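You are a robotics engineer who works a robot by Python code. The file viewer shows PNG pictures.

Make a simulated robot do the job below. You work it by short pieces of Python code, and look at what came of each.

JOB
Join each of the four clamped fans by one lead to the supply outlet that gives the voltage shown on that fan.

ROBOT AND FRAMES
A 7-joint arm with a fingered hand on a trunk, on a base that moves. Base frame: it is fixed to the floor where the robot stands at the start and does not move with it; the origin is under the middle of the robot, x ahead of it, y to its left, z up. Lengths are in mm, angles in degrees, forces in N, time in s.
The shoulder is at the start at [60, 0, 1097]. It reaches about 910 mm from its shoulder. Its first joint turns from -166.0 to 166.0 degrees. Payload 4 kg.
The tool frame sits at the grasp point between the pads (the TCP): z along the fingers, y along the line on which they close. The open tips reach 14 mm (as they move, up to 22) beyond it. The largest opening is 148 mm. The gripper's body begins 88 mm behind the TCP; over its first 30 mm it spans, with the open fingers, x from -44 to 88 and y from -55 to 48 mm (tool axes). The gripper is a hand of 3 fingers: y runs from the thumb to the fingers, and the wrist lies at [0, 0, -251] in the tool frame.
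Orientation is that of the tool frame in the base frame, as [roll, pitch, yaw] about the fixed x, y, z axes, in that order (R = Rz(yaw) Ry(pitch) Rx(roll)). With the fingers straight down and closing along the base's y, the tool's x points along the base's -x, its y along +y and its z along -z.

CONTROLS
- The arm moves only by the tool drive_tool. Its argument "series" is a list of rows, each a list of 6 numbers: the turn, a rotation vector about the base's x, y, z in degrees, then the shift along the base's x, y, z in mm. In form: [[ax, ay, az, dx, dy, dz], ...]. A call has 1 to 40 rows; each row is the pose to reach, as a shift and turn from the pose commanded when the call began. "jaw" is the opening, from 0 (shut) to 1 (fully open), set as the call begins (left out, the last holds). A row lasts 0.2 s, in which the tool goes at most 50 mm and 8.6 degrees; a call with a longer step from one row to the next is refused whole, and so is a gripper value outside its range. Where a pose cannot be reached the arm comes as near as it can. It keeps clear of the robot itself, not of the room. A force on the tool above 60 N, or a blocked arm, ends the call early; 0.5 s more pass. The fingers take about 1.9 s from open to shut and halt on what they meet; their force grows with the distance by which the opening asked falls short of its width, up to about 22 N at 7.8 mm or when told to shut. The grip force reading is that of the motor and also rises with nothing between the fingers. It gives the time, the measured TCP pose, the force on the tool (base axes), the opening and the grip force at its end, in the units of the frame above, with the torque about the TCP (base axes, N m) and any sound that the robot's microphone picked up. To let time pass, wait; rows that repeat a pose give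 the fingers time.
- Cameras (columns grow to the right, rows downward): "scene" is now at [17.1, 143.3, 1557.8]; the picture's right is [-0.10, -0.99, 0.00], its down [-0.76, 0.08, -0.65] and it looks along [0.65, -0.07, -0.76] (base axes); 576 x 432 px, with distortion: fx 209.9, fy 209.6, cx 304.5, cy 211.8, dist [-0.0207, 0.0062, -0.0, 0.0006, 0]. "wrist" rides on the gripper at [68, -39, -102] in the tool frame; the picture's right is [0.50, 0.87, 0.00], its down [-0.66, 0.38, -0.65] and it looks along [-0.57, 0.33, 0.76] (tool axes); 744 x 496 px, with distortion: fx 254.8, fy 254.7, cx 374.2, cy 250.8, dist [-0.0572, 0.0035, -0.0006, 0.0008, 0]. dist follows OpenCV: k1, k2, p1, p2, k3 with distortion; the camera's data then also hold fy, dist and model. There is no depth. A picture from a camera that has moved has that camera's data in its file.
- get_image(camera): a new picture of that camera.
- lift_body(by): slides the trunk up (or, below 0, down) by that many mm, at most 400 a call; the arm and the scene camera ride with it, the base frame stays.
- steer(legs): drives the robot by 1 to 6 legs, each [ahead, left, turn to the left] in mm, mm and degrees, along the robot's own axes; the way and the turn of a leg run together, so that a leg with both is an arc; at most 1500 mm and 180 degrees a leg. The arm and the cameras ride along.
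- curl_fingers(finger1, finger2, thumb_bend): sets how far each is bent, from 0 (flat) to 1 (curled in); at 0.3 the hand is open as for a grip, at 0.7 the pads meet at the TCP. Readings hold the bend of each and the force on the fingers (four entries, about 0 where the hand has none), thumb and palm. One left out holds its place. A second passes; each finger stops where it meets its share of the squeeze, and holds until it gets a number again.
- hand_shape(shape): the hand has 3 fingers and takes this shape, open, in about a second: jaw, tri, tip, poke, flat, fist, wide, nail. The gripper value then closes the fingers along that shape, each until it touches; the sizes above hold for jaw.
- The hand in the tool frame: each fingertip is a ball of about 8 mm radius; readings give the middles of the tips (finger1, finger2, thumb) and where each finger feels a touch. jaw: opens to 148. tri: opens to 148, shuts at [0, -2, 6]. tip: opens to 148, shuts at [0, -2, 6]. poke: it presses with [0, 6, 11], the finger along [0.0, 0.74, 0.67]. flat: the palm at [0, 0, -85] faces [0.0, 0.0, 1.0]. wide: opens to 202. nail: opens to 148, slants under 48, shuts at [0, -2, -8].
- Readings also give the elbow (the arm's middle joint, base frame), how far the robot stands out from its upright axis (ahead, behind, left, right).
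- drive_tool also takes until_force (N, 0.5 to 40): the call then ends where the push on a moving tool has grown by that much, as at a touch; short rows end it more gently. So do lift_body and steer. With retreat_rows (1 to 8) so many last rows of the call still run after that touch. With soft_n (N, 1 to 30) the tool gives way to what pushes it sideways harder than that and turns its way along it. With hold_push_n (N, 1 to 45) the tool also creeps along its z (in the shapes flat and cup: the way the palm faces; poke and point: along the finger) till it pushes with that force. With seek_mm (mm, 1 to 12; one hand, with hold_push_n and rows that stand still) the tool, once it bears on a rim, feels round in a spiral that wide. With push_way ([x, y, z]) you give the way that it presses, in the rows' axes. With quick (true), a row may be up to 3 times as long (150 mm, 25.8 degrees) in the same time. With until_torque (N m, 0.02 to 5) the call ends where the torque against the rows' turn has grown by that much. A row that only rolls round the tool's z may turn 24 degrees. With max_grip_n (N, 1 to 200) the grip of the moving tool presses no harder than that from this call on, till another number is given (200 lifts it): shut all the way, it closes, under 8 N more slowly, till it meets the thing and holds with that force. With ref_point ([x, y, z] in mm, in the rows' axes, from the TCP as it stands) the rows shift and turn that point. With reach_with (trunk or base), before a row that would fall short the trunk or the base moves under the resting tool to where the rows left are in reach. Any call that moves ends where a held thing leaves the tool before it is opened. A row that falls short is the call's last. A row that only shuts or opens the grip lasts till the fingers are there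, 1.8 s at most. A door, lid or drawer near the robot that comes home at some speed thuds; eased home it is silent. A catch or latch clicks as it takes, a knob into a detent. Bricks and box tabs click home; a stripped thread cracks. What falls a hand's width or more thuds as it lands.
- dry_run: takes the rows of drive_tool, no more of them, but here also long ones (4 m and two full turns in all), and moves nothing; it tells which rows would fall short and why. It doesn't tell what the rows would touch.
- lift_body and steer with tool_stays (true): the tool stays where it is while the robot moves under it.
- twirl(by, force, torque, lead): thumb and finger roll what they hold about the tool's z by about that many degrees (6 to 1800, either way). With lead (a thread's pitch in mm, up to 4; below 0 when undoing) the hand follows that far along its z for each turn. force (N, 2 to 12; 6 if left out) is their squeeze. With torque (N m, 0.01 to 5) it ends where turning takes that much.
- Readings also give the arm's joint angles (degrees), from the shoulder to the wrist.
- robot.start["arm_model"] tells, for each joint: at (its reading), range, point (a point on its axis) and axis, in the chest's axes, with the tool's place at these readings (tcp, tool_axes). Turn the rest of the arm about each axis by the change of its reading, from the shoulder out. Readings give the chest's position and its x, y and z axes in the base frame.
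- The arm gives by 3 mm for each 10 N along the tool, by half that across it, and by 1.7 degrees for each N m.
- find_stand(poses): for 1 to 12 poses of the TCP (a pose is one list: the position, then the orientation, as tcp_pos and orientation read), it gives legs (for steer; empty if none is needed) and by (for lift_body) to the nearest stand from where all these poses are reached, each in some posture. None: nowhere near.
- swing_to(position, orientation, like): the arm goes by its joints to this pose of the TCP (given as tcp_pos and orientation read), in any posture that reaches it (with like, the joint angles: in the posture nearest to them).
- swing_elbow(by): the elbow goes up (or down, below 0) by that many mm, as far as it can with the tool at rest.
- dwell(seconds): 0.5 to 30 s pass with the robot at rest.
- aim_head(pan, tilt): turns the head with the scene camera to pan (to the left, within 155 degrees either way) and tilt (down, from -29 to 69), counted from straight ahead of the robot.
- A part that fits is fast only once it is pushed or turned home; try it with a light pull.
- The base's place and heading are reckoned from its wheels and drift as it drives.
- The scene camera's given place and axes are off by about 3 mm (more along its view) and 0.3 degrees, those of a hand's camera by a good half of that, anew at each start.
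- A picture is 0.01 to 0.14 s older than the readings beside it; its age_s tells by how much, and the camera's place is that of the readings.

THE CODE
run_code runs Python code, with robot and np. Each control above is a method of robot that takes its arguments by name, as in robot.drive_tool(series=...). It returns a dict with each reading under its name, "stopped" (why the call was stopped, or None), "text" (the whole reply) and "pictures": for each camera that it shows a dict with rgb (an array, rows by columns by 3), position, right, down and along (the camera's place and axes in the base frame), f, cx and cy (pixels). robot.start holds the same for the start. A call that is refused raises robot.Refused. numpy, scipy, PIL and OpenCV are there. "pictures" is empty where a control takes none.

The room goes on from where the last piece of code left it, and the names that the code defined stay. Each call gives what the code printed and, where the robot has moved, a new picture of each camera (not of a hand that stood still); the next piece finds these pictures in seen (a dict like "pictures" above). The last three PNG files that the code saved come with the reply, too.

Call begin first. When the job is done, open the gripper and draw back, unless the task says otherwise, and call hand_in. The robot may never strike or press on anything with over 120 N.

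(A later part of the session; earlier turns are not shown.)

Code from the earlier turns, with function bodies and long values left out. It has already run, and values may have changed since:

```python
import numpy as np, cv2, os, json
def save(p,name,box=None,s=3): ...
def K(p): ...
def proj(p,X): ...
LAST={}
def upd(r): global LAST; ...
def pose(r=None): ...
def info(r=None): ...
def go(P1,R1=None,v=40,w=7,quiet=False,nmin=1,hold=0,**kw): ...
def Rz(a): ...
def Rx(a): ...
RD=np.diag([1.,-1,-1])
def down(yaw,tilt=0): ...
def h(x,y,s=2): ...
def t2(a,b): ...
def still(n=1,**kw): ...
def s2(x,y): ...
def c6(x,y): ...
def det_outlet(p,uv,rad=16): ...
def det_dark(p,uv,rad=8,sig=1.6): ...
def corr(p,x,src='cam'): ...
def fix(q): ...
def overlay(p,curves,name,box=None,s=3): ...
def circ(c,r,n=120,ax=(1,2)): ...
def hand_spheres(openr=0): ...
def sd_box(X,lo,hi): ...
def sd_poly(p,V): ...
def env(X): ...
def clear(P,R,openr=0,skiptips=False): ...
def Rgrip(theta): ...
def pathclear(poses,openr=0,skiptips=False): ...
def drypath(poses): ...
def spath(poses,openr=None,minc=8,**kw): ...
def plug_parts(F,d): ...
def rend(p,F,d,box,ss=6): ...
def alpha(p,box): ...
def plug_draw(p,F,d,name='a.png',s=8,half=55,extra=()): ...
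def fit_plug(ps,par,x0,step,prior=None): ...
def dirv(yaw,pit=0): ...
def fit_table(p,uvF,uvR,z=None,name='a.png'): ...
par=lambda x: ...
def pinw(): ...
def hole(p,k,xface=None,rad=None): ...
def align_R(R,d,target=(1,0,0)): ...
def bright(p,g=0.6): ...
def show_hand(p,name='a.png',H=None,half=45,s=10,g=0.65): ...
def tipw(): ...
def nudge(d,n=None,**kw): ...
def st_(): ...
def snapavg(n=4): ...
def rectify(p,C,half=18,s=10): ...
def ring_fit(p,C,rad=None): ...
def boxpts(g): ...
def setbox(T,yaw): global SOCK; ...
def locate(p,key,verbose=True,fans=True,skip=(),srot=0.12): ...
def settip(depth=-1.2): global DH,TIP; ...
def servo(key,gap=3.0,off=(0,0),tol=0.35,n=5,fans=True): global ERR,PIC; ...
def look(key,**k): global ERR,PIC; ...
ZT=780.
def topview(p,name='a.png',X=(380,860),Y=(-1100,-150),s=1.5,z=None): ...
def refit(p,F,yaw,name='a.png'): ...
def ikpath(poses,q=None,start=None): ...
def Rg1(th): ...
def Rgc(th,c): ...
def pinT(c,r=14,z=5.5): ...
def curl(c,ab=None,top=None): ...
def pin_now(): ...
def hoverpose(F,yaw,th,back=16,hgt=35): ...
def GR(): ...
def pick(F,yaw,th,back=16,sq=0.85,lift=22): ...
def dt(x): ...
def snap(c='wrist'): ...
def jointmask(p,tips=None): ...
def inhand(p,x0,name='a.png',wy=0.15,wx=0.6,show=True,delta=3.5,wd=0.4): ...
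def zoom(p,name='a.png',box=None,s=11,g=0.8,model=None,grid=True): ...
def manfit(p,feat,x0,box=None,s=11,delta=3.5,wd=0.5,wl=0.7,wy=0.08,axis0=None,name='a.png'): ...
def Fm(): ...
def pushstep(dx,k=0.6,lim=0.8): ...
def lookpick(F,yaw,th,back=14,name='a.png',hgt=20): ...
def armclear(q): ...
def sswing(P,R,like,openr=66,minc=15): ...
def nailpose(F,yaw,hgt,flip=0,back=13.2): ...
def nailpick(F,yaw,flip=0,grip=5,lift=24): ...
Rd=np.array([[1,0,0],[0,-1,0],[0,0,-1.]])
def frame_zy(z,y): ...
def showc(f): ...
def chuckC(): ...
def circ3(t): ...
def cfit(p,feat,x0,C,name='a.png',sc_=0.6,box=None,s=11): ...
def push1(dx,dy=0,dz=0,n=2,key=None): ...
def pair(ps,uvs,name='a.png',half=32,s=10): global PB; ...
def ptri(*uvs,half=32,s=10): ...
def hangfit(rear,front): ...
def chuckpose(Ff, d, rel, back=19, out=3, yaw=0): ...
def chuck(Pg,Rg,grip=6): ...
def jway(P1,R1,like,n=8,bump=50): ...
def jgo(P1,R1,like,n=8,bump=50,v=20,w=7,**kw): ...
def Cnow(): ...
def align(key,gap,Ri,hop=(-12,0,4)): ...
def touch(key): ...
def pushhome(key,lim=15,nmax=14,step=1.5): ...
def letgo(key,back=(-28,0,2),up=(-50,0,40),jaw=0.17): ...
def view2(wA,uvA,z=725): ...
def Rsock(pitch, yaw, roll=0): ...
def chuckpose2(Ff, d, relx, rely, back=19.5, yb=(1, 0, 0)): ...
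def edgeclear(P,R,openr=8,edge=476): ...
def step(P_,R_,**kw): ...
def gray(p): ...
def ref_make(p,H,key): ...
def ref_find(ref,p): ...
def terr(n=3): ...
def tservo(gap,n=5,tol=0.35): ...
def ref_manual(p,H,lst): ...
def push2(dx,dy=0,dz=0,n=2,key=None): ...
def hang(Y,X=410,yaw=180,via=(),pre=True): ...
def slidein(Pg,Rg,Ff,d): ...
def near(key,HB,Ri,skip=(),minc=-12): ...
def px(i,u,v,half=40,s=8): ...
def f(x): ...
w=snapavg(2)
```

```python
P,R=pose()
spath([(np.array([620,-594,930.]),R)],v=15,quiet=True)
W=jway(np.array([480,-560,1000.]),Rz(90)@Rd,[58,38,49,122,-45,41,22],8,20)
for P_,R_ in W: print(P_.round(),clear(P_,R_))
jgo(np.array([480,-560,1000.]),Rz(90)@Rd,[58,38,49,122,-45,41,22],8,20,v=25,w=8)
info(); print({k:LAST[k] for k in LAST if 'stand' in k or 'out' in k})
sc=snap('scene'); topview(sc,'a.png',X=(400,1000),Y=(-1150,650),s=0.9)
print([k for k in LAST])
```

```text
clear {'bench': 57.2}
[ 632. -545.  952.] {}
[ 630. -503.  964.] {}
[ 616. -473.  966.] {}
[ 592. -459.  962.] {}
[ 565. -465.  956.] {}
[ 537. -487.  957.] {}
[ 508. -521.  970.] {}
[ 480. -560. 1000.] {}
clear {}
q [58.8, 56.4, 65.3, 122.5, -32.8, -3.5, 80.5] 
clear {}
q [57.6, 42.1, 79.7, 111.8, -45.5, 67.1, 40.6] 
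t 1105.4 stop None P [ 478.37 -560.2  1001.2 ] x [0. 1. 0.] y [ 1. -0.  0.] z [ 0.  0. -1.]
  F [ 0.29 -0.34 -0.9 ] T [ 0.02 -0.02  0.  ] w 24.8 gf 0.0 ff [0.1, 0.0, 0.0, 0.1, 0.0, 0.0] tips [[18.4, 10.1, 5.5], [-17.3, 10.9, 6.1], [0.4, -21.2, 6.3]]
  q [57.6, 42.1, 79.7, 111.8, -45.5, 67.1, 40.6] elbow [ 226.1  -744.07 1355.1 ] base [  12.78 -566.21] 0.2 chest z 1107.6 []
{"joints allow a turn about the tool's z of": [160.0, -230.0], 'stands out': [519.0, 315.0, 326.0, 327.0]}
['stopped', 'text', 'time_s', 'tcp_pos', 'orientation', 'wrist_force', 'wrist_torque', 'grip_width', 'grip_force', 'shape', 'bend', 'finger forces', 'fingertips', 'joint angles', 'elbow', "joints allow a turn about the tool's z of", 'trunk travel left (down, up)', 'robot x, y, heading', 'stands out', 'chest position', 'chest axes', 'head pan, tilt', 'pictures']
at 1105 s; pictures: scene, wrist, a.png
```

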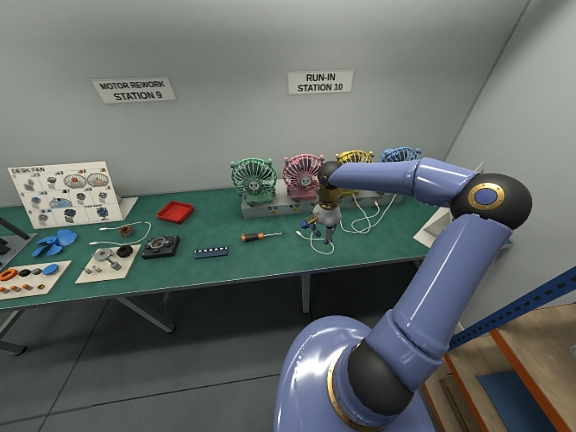

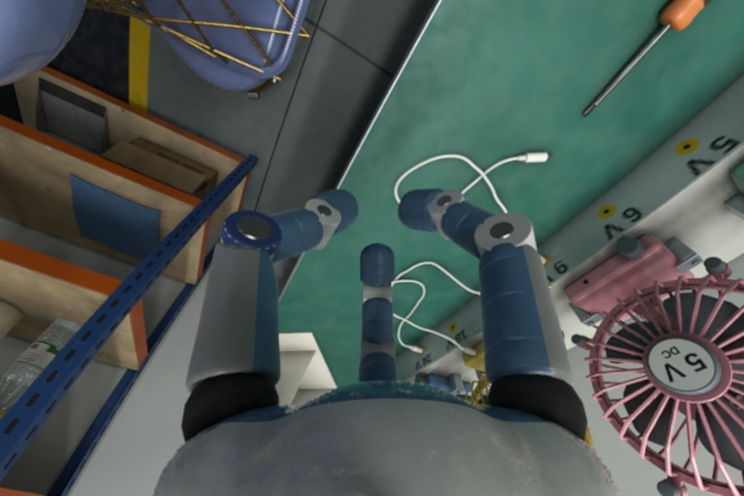

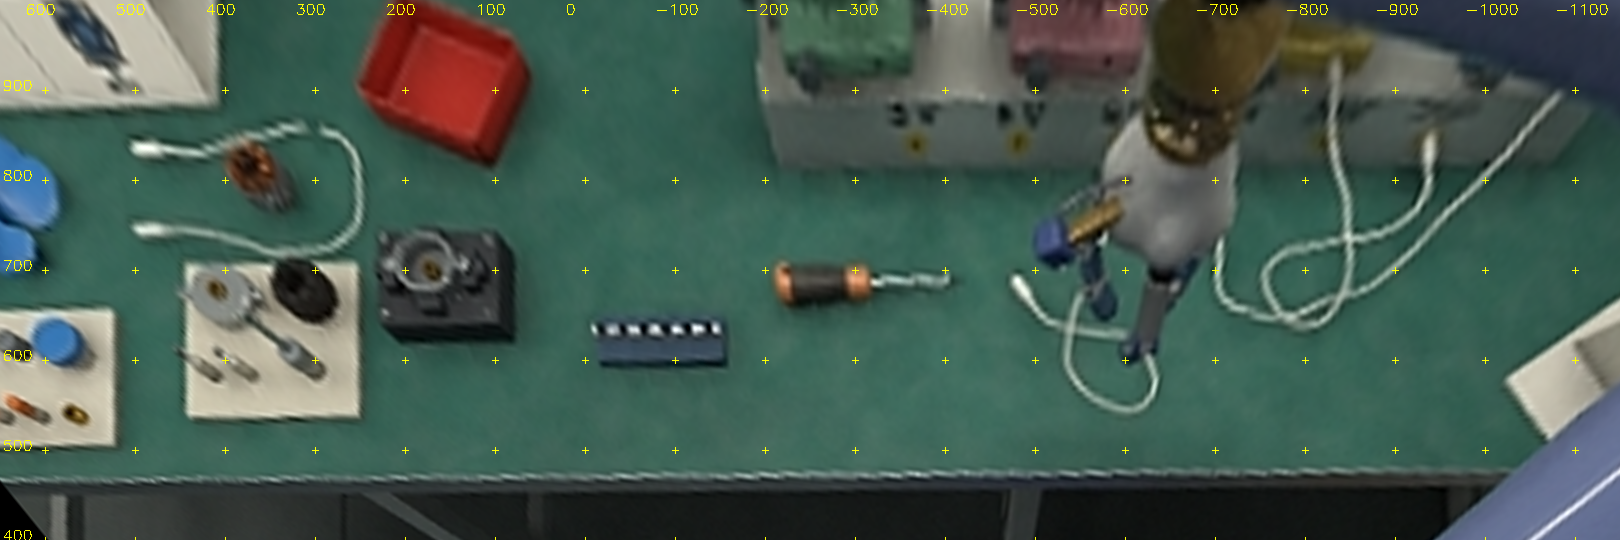

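```python
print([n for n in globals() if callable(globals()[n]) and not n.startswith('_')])
upd(robot.aim_head(pan=75,tilt=45))
sc=snap('scene'); save(sc,'a.png',s=2)
```

```text
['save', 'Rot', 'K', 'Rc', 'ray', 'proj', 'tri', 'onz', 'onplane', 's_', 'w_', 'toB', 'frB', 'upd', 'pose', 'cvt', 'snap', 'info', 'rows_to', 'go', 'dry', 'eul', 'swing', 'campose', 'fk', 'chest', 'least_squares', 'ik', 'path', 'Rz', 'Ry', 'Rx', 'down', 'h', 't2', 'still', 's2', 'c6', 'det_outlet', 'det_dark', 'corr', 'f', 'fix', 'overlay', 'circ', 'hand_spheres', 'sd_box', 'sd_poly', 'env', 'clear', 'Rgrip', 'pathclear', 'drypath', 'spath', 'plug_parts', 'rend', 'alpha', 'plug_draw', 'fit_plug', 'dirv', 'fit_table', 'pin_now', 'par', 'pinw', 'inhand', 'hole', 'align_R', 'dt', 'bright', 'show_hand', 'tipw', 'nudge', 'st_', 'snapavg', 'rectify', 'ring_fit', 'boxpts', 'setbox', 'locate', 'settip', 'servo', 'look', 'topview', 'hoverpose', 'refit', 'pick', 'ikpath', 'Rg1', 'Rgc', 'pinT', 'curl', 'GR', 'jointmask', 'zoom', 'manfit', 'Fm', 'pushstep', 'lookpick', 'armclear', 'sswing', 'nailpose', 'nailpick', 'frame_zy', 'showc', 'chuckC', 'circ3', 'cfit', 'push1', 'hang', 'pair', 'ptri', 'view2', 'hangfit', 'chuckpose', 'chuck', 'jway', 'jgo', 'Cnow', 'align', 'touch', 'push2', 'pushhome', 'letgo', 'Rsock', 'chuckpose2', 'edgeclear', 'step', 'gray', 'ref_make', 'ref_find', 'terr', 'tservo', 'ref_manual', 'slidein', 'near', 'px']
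at 1107 s; pictures: scene, wrist, a.png
```

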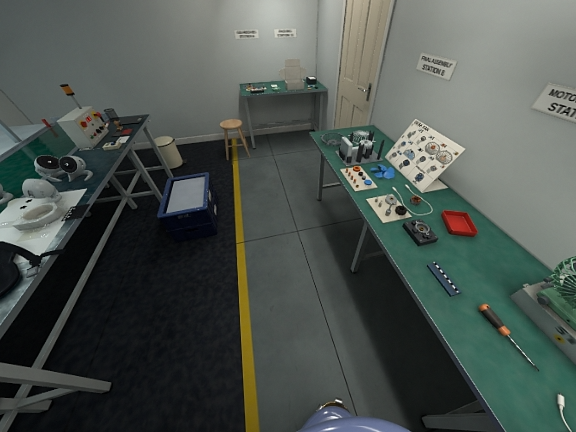

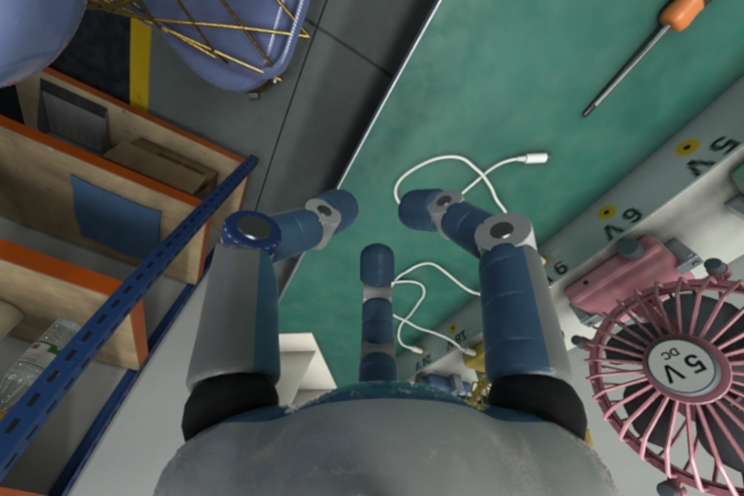

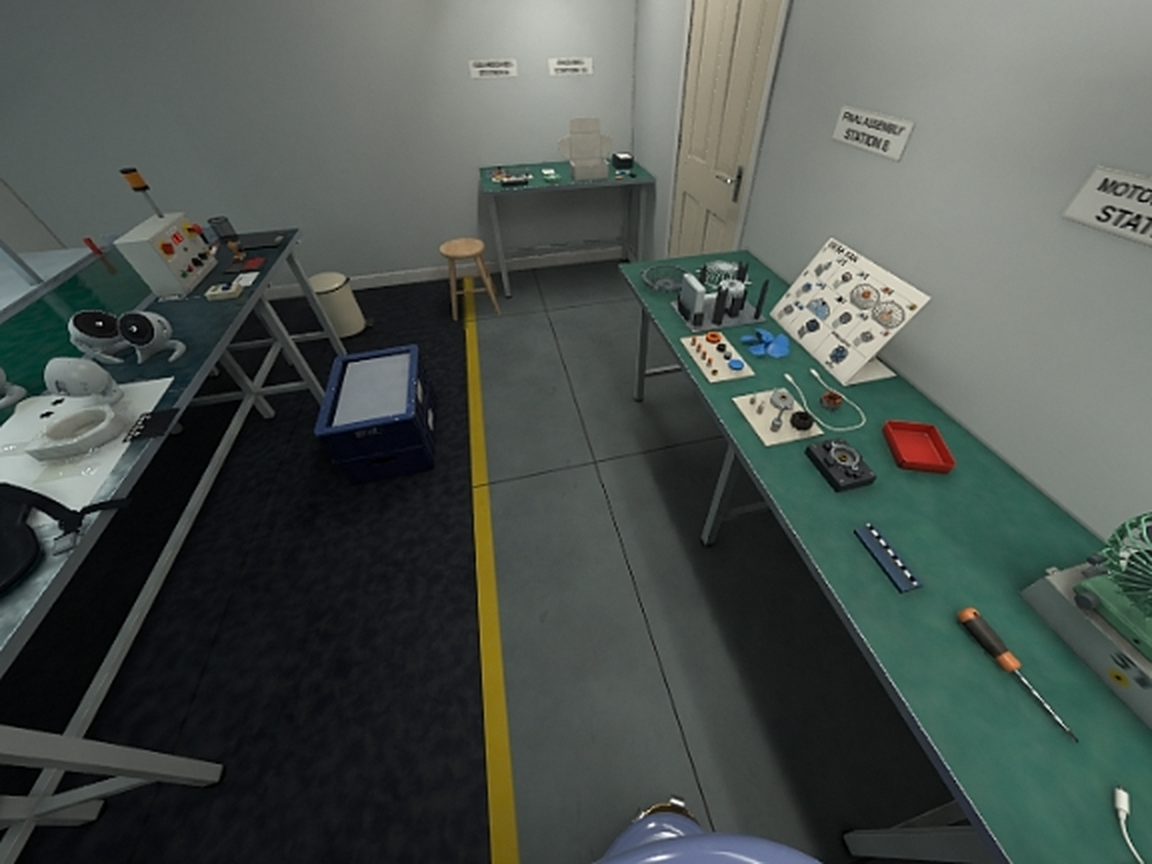

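```python
upd(robot.aim_head(pan=0,tilt=45))
go([478,-560,1060],v=30,quiet=True)
r=upd(robot.steer(legs=[[0,850,0]])); print(r['stopped'])
r=upd(robot.steer(legs=[[135,0,0]],until_force=30)); print(r['stopped'])
info()
upd(robot.hand_shape(shape='nail')); still(3,jaw=0.5,max_grip_n=200)
sc=snap('scene'); topview(sc,'a.png',X=(450,1000),Y=(-100,650),s=1.8)
w=snap(); topview(w,'b.png',X=(450,1000),Y=(-100,650),s=1.8)
```

```text
None
None
t 1118.6 stop None P [ 597.2   275.05 1060.6 ] x [-0.02  1.    0.01] y [ 1.    0.02 -0.  ] z [-0.    0.01 -1.  ]
  F [-0.25  0.43 -0.3 ] T [ 0.01 -0.    0.01] w 24.8 gf 0.1 ff [0.0, 0.0, 0.0, 0.1, 0.0, 0.1] tips [[18.4, 10.1, 5.5], [-17.3, 10.9, 6.1], [0.4, -21.2, 6.3]]
  q [60.4, 38.7, 85.5, 106.0, -40.0, 74.8, 36.8] elbow [ 330.31   95.9  1367.1 ] base [127.51 258.93] 1.6 chest z 1108.9 []
at 1122 s; pictures: scene, wrist, a.png, b.png
```

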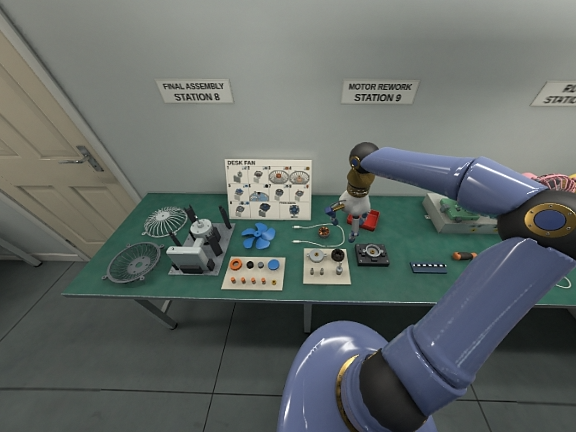

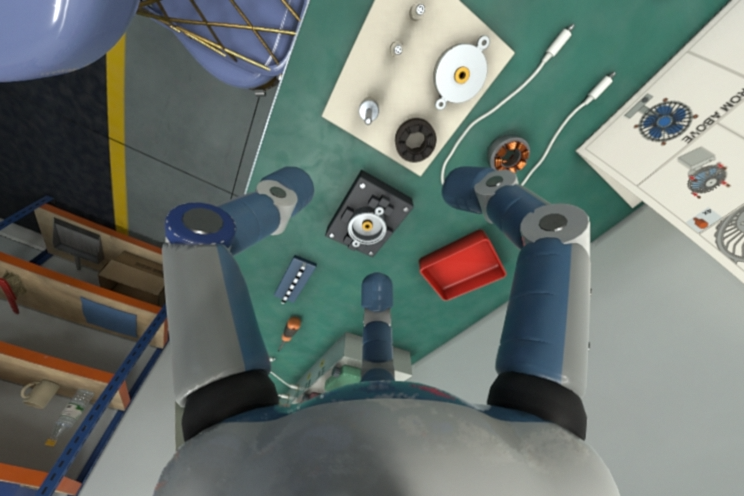

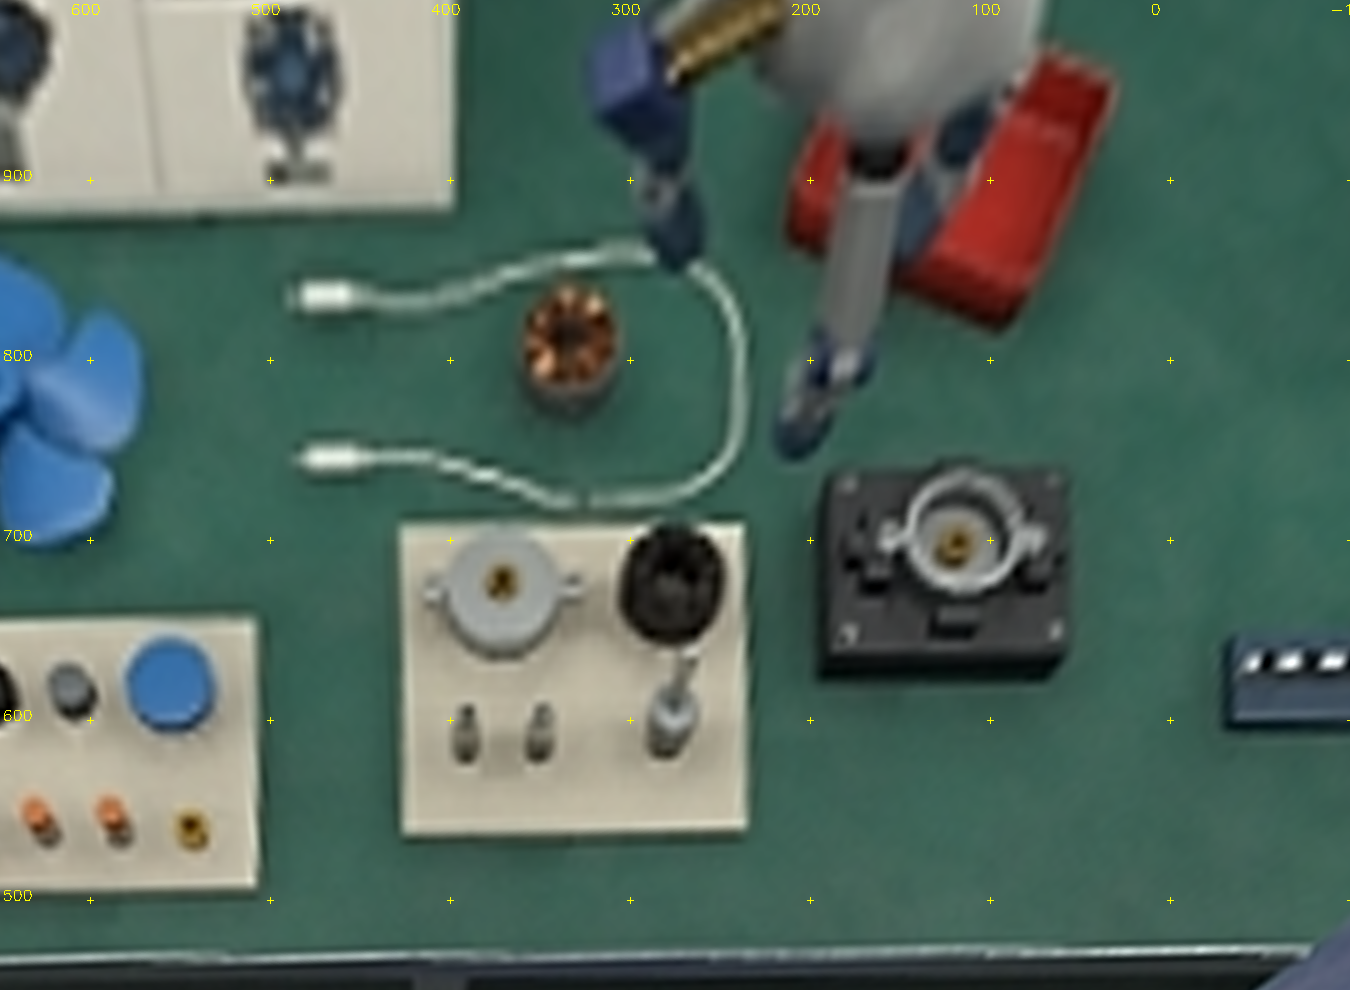

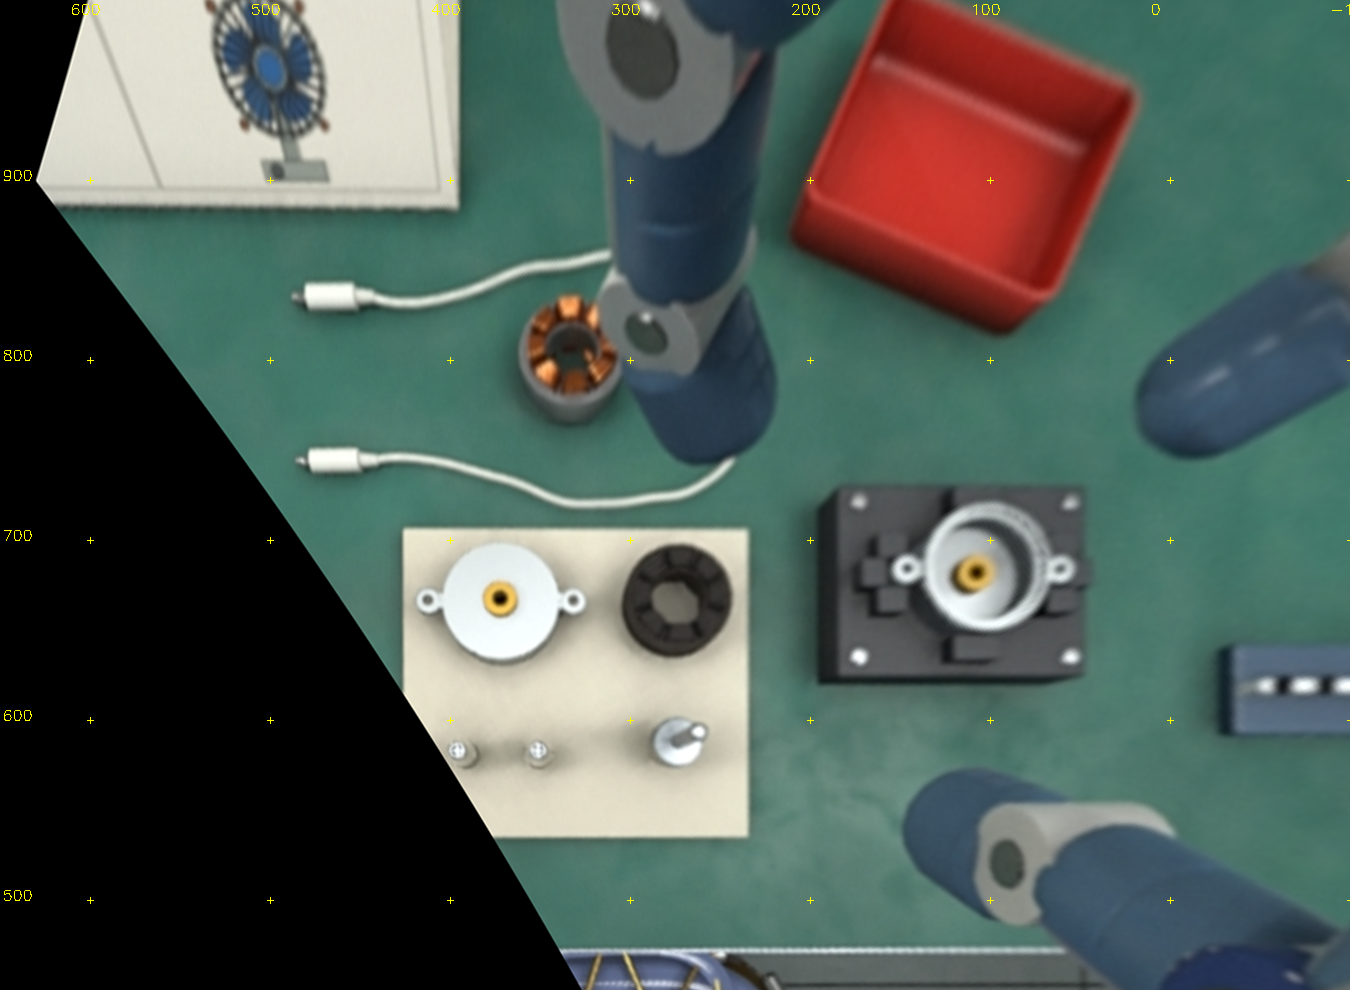

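```python
print(RD,Rd)
Q=np.array([790,239,ZT+2.]); 
for yq in (0,180):
    P_,R_=nailpose(Q+13.2*dirv(yq),yq,70)
    print(yq,P_,R_.round(2).tolist()); print(drypath([(np.array([700,240,950.]),R_),(P_,R_),(P_-[0,0,70],R_),(P_+[20,230,300],R_)]))
    ikpath([(np.array([700,240,950.]),R_),(P_,R_),(P_-[0,0,70],R_),(P_+[20,230,300],R_)])
```

```text
[[ 1.  0.  0.]
 [ 0. -1.  0.]
 [ 0.  0. -1.]] [[ 1.  0.  0.]
 [ 0. -1.  0.]
 [ 0.  0. -1.]]
0 [790. 234. 850.] [[1.0, 0.0, 0.0], [0.0, -1.0, 0.0], [0.0, 0.0, -1.0]]
would fall short: row 12 (row 12: the arm is stretched; short by 106.0 mm and 0.0 degrees; no clear posture reaches the last pose from here; it does with the base 200.0 mm ahead and 0.0 to the left; it does with the tool turned by [28.0, -11.0, 0.0] degrees about the base axes; with reach_with the robot looks for a place from which the rows are in reach)
[700. 240. 950.] [ 36.  46.  50.  90. -38.  62. 115.] 0.0 elbow [ 419.  135. 1326.]
[790. 234. 850.] [ 25.  67.  43.  63. -44.  65. 109.] 0.0 elbow [ 495.  157. 1215.]
[790. 234. 780.] [ 23.  74.  40.  61. -47.  59. 110.] 0.0 elbow [ 508.  160. 1174.]
[ 810.  464. 1150.] [-18.  59. -12.  13.  11. 101. 107.] 32.9 elbow [ 482.  355. 1252.]
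180 [790. 244. 850.] [[-1.0, 0.0, 0.0], [0.0, 1.0, 0.0], [0.0, 0.0, -1.0]]
would fall short: row 12 (row 12: the arm is stretched; short by 109.0 mm and 0.0 degrees; no clear posture reaches the last pose from here; it does with the base 200.0 mm ahead and 0.0 to the left; it does with the tool turned by [28.0, -11.0, 0.0] degrees about the base axes; with reach_with the robot looks for a place from which the rows are in reach)
[700. 240. 950.] [ 48.  66.  80.  90. -66.  81. -50.] 0.0 elbow [ 432.   60. 1238.]
[790. 244. 850.] [ 32.  80.  72.  63. -73.  78. -61.] 0.0 elbow [ 495.  118. 1155.]
[790. 244. 780.] [ 31.  86.  68.  61. -76.  73. -61.] 0.0 elbow [ 500.  123. 1117.]
[ 810.  474. 1150.] [-13.  60.  38.  13. -35. 102. -67.] 34.8 elbow [ 481.  360. 1252.]
at 1122 s; pictures: scene, wrist
```

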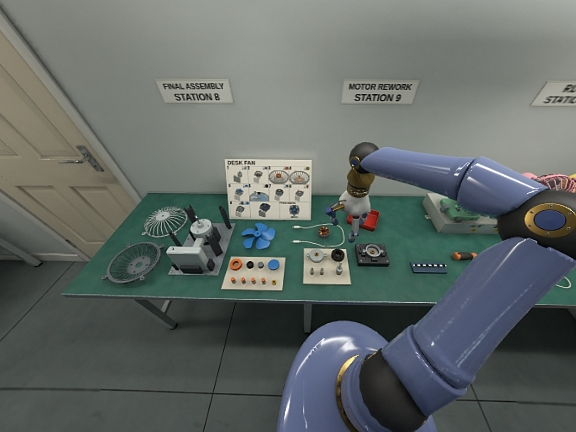

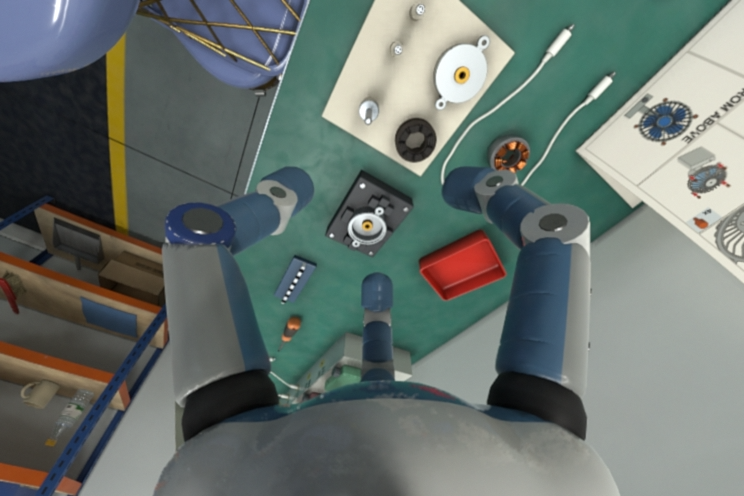

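```python
r=upd(robot.steer(legs=[[45,90,-1.6]],until_force=30)); print(r['stopped']); info()
yq=0
P_,R_=nailpose(Q+13.2*dirv(yq),yq,70)
print(drypath([(np.array([700,260,980.]),R_),(P_,R_),(P_-[0,0,70],R_),(P_+[5,100,60],R_),(P_+[5,200,170],R_),(P_+[0,220,240],R_)]))
spath([(np.array([700,260,980.]),R_),(P_+[0,0,20],R_)],v=20,w=6,quiet=True)
w=snapavg(2); topview(w,'b.png',X=(650,950),Y=(100,520),s=3,z=ZT+2); info()
```

```text
None
t 1124.6 stop None P [ 641.42  349.68 1061.1 ] x [0.01 1.   0.  ] y [ 1.   -0.01 -0.  ] z [-0.  0. -1.]
  F [-0.09  1.56  0.2 ] T [-0.01 -0.02  0.01] w 72.9 gf 0.1 ff [0.0, 0.0, 0.1, 0.0, 0.1, 0.0] tips [[39.5, 21.5, 6.2], [-38.7, 21.5, 6.2], [0.6, -44.8, 6.2]]
  q [60.4, 38.7, 85.5, 106.0, -40.0, 74.8, 36.8] elbow [ 369.74  177.9  1368.2 ] base [173.23 345.98] 0.0 chest z 1107.3 []
every row is in reach
clear {}
t 1129.6 stop None P [789.68 235.68 869.  ] x [ 1.  0. -0.] y [ 0. -1. -0.] z [-0. -0. -1.]
  F [-0.09  0.04  0.8 ] T [ 0.03 -0.   -0.03] w 72.9 gf 0.0 ff [0.0, 0.0, 0.0, 0.1, 0.0, 0.0] tips [[39.5, 21.5, 6.2], [-38.7, 21.5, 6.2], [0.6, -44.8, 6.2]]
  q [35.2, 59.9, 42.8, 75.2, -42.4, 61.0, 103.5] elbow [ 497.31  190.24 1252.  ] base [173.19 345.88] 0.0 chest z 1107.2 []
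at 1130 s; pictures: scene, wrist, b.png
```

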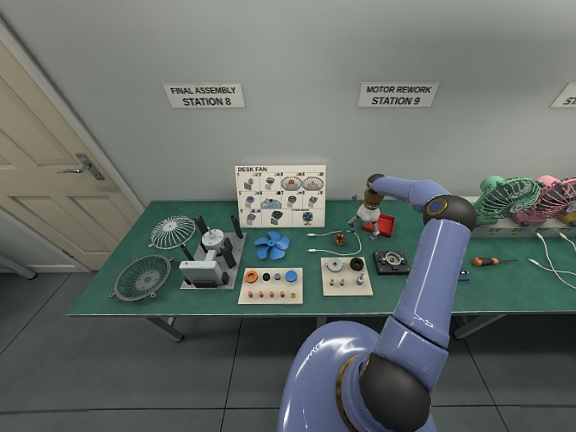

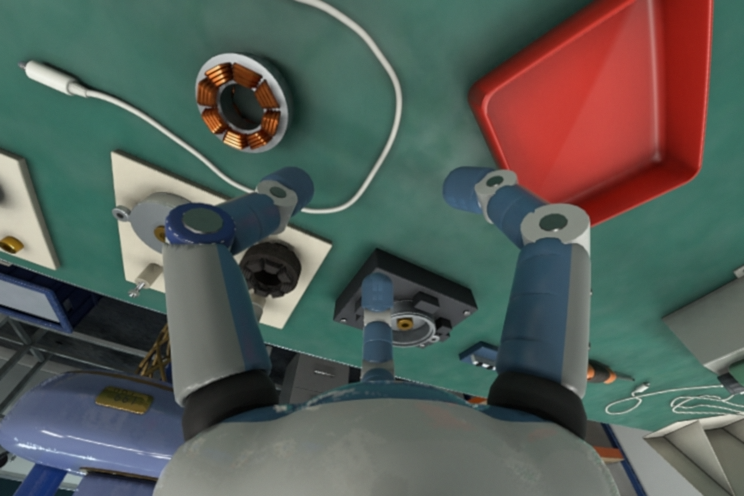

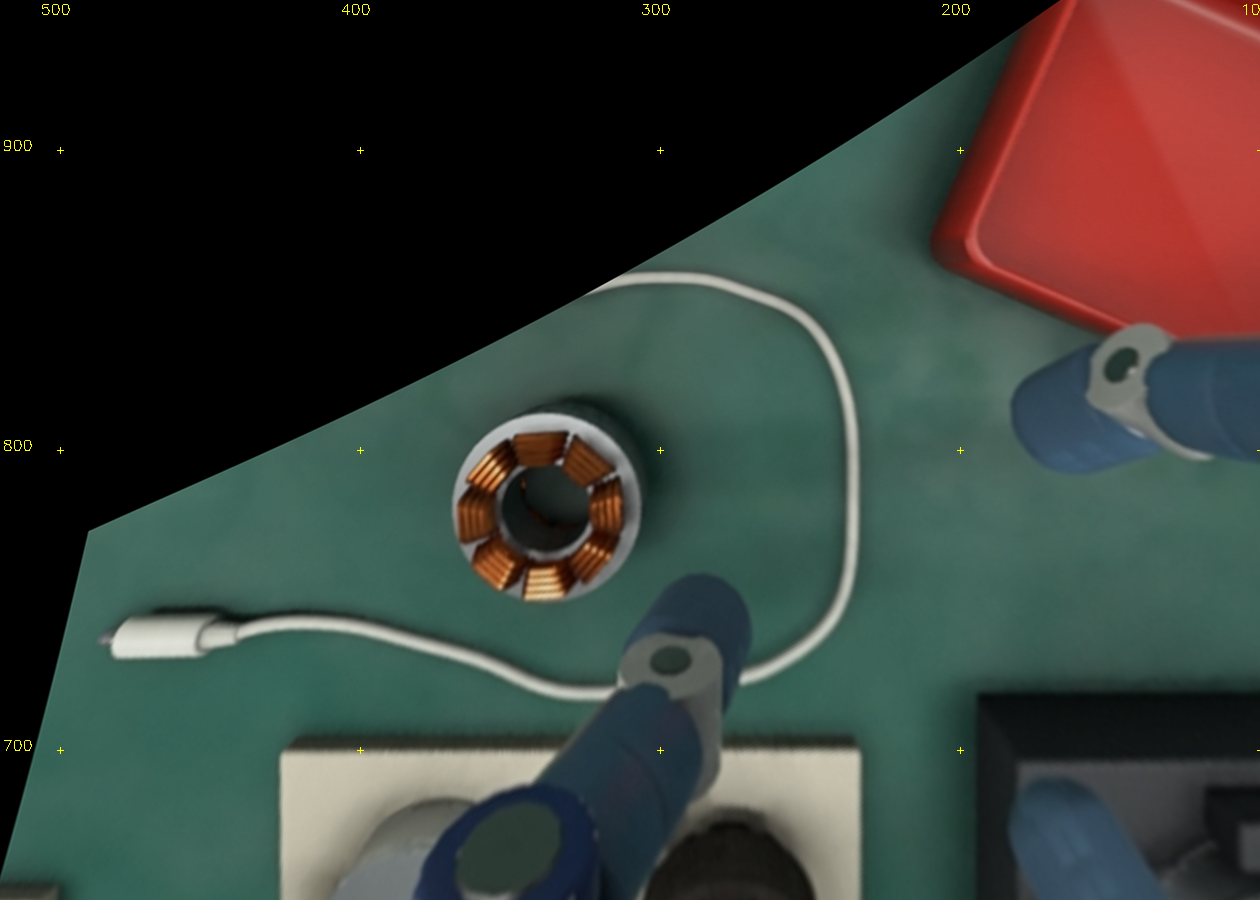

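```python
Q=np.array([789,236,ZT+2.])
still(4,jaw=0.17)
nailpick(Q+13.2*dirv(0),0,0,grip=6,lift=30)
w=snapavg(2); zoom(w,'a.png')
```

```text
t 1137.3 stop stopped in row 14: the force on the tool changed by as much as was asked; the commanded pose now lies on the row's line, as far along as the tool got P [790.44 229.81 779.7 ] x [ 1.  0. -0.] y [ 0. -1.  0.] z [ 0. -0. -1.]
  F [ 0.24 -0.21  0.1 ] T [-0.01  0.03 -0.02] w 25.3 gf 0.0 ff [0.0, 0.5, 0.0, 0.0, 0.1, 0.0] tips [[17.4, 10.2, -9.9], [-18.0, 10.0, -8.4], [-0.3, -20.4, -7.8]]
  q [33.8, 69.1, 39.6, 73.5, -47.6, 53.9, 105.3] elbow [ 514.63  184.7  1199.9 ] base [173.19 345.88] 0.0 chest z 1107.1 [('touch', [None, [-17.1, 9.2, -0.2], None])]
down [790.44 229.81 779.7 ] [0.0, 0.5, 0.0, 0.0, 0.1, 0.0]
t 1139.1 stop None P [789.73 231.2  781.3 ] x [ 1.  0. -0.] y [ 0. -1.  0.] z [ 0. -0. -1.]
  F [-0.04  1.43  3.7 ] T [ 0.    0.03 -0.02] w 0.0 gf 5.7 ff [0.1, 0.6, 0.0, 0.1, 1.3, 0.1] tips [[6.3, 4.1, -7.2], [-7.6, 4.3, -6.7], [0.1, -9.7, -6.4]]
  q [33.9, 68.8, 39.6, 73.7, -47.5, 54.0, 105.3] elbow [ 513.01  187.02 1200.7 ] base [173.19 345.88] 0.0 chest z 1107.0 [('touch', [None, [-6.2, 4.0, 1.0], [0.2, -5.3, 0.7]])]
t 1140.4 stop None P [788.47 231.3  810.4 ] x [ 1.  0. -0.] y [ 0. -1.  0.] z [ 0. -0. -1.]
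  F [-0.12 -0.28 -0.4 ] T [ 0.   -0.04  0.01] w 0.0 gf 6.1 ff [0.0, 0.1, 0.0, 0.1, 0.0, 0.1] tips [[6.3, 4.1, -7.2], [-6.1, 3.9, -7.1], [-0.2, -8.7, -6.9]]
  q [34.5, 65.5, 40.4, 74.9, -45.6, 55.9, 104.7] elbow [ 509.14  182.8  1222.4 ] base [173.19 345.88] 0.0 chest z 1107.1 []
at 1140 s; pictures: scene, wrist, a.png
```

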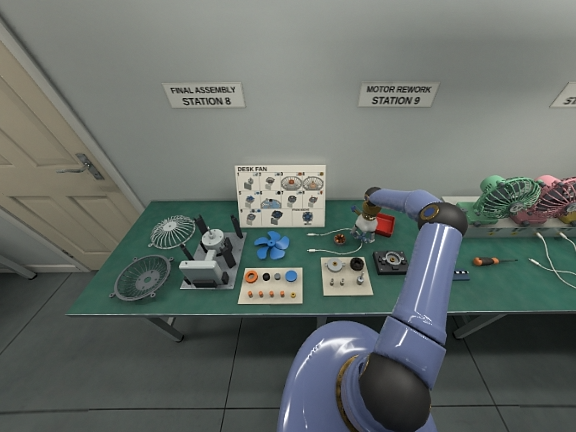

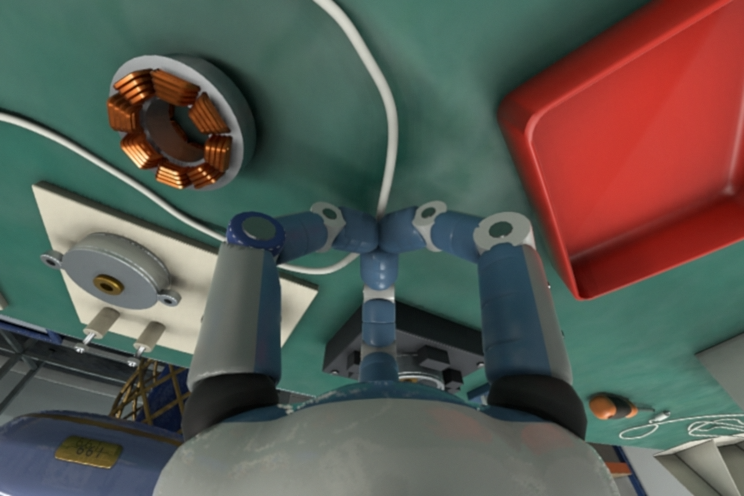

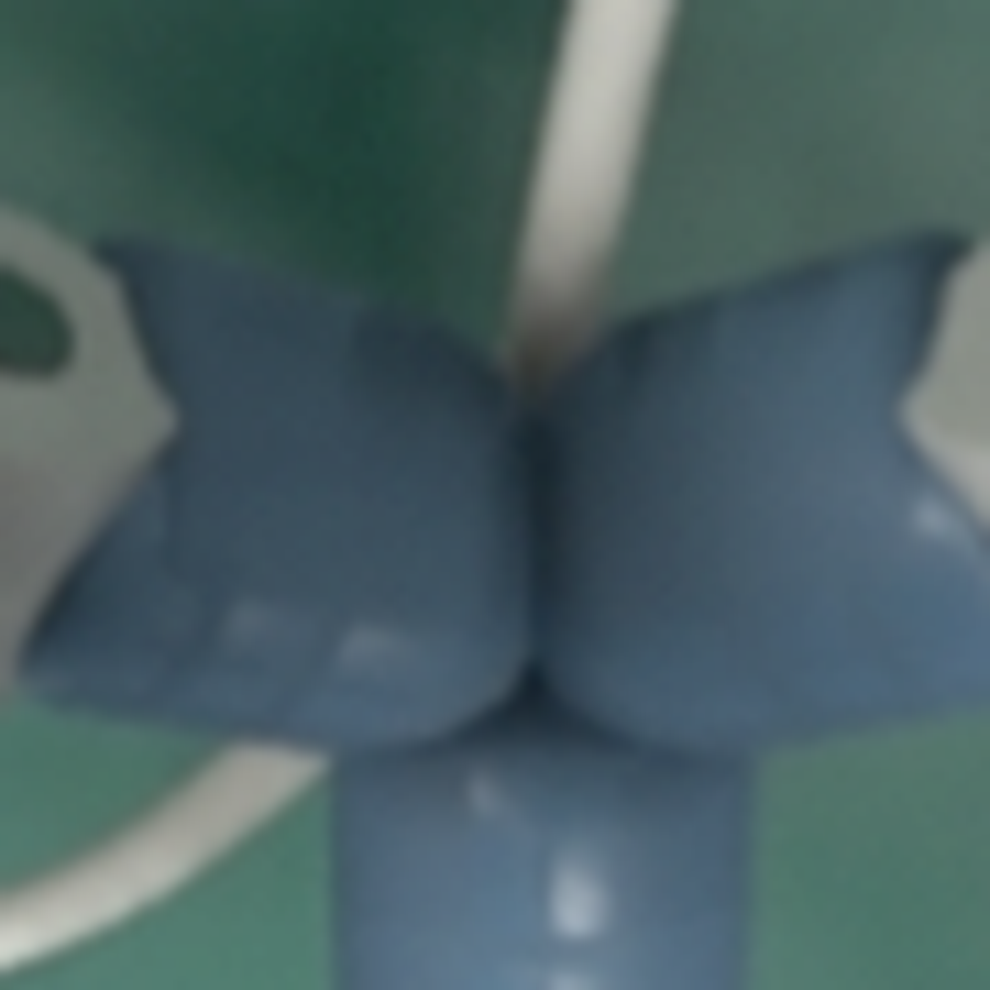

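```python
still(3,jaw=0.3,max_grip_n=200)
go([788,235,900],v=15,quiet=True)
still(3,jaw=0.5)
F=np.array([835,480,ZT+6.]); yaw=90
P_,R_=nailpose(F,yaw,65)
spath([(np.array([800,400,900.]),R_),(P_,R_)],v=20,w=7,quiet=True)
w=snapavg(2); info(); print(proj(w,F),proj(w,F-26*dirv(yaw)))
topview(w,'b.png',X=(700,950),Y=(300,600),s=3,z=ZT+6)
```

```text
clear {'bench': 51.5}
t 1149.1 stop None P [839.66 467.56 844.  ] x [ 0.01  1.   -0.  ] y [ 1.   -0.01 -0.  ] z [-0. -0. -1.]
  F [ 0.97 -0.52 -0.2 ] T [0.   0.   0.01] w 74.0 gf 0.1 ff [0.0, 0.0, 0.0, 0.0, 0.0, 0.1] tips [[39.3, 22.4, 5.9], [-38.4, 23.1, 5.8], [-0.1, -44.5, 5.9]]
  q [10.6, 74.7, 55.3, 55.6, -56.5, 72.5, 35.2] elbow [ 562.87  314.37 1174.9 ] base [173.15 345.79] 0.0 chest z 1107.0 []
[379.98 164.97] [361.58 195.59]
at 1149 s; pictures: scene, wrist, b.png
```

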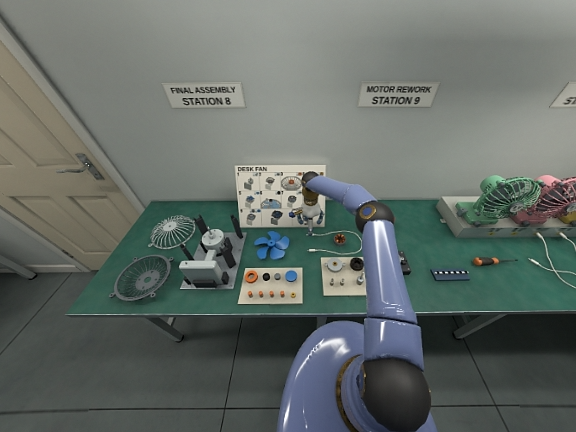

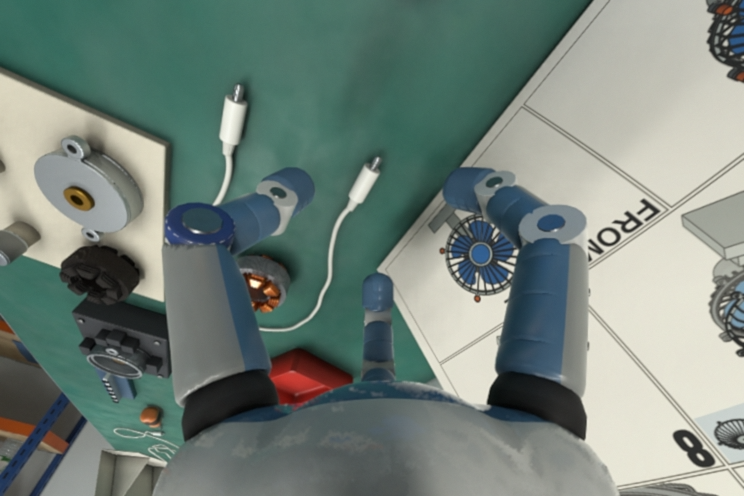

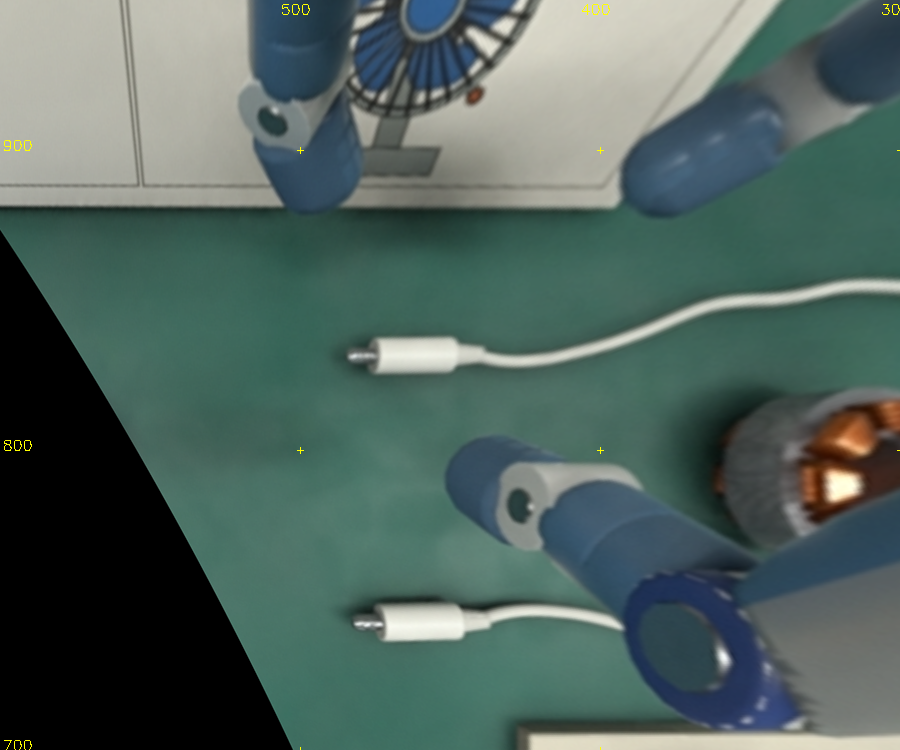

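```python
F,yaw=fit_table(w,(372,169),(355,198))
P_,R_=nailpose(F,yaw,28); go(P_,R_,v=8,jaw=0.3,quiet=True); upd(robot.dwell(seconds=0.5))
w=snapavg(2); F,yaw=refit(w,F,yaw)
nailpick(F,yaw,grip=6,lift=24)
w=snapavg(2); zoom(w,'b.png')
```

```text
plug [831.54 475.49  90.4 ] rms 0.174
plug [831.06 475.14  90.39] 0.158
t 1155.6 stop stopped in row 13: the force on the tool changed by as much as was asked; the commanded pose now lies on the row's line, as far along as the tool got P [836.76 461.51 778.8 ] x [-0.  1. -0.] y [1. 0. 0.] z [ 0. -0. -1.]
  F [ 0.47 -0.42  2.  ] T [ 0.03  0.04 -0.02] w 25.8 gf 0.0 ff [0.1, 0.3, 0.0, 0.0, 1.3, 0.0] tips [[18.1, 11.4, -8.7], [-18.3, 9.8, -8.0], [-0.1, -19.6, -7.8]]
  q [10.4, 80.5, 53.1, 54.9, -59.0, 67.3, 34.8] elbow [ 567.58  314.97 1138.5 ] base [173.19 345.88] 0.0 chest z 1104.4 [('touch', [None, None, [0.8, -20.0, 0.4]])]
down [836.76 461.51 778.8 ] [0.1, 0.3, 0.0, 0.0, 1.3, 0.0]
t 1157.7 stop None P [836.4  462.97 777.7 ] x [-0.  1. -0.] y [1. 0. 0.] z [ 0. -0. -1.]
  F [-0.74  0.31  2.7 ] T [-0.02  0.04  0.05] w 17.1 gf 5.9 ff [1.8, 3.7, 0.0, 0.0, 6.1, 0.0] tips [[12.5, 7.1, -10.5], [-13.1, 7.6, -8.4], [-0.2, -15.5, -9.4]]
  q [10.4, 80.6, 53.0, 55.0, -59.0, 67.1, 34.9] elbow [ 567.58  314.97 1138.5 ] base [173.19 345.88] 0.0 chest z 1104.4 [('touch', [[11.1, 1.1, -9.3], [-9.2, 3.0, -9.2], [0.0, -11.6, -6.2]])]
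t 1158.8 stop None P [836.99 462.83 801.4 ] x [-0.  1. -0.] y [1. 0. 0.] z [ 0. -0. -1.]
  F [0.59 0.62 0.2 ] T [-0.01  0.    0.  ] w 15.6 gf 4.0 ff [1.2, 2.7, 0.0, 0.0, 3.7, 0.0] tips [[11.2, 6.2, -9.0], [-13.1, 7.6, -8.4], [0.3, -16.3, -7.9]]
  q [10.6, 78.1, 53.4, 55.8, -57.8, 68.7, 34.8] elbow [ 564.87  313.19 1153.7 ] base [173.19 345.88] 0.0 chest z 1104.4 [('touch', [[12.0, 0.7, -6.9], [-9.9, 1.9, -8.0], [0.4, -10.2, -7.2]])]
at 1159 s; pictures: scene, wrist, a.png, b.png
```

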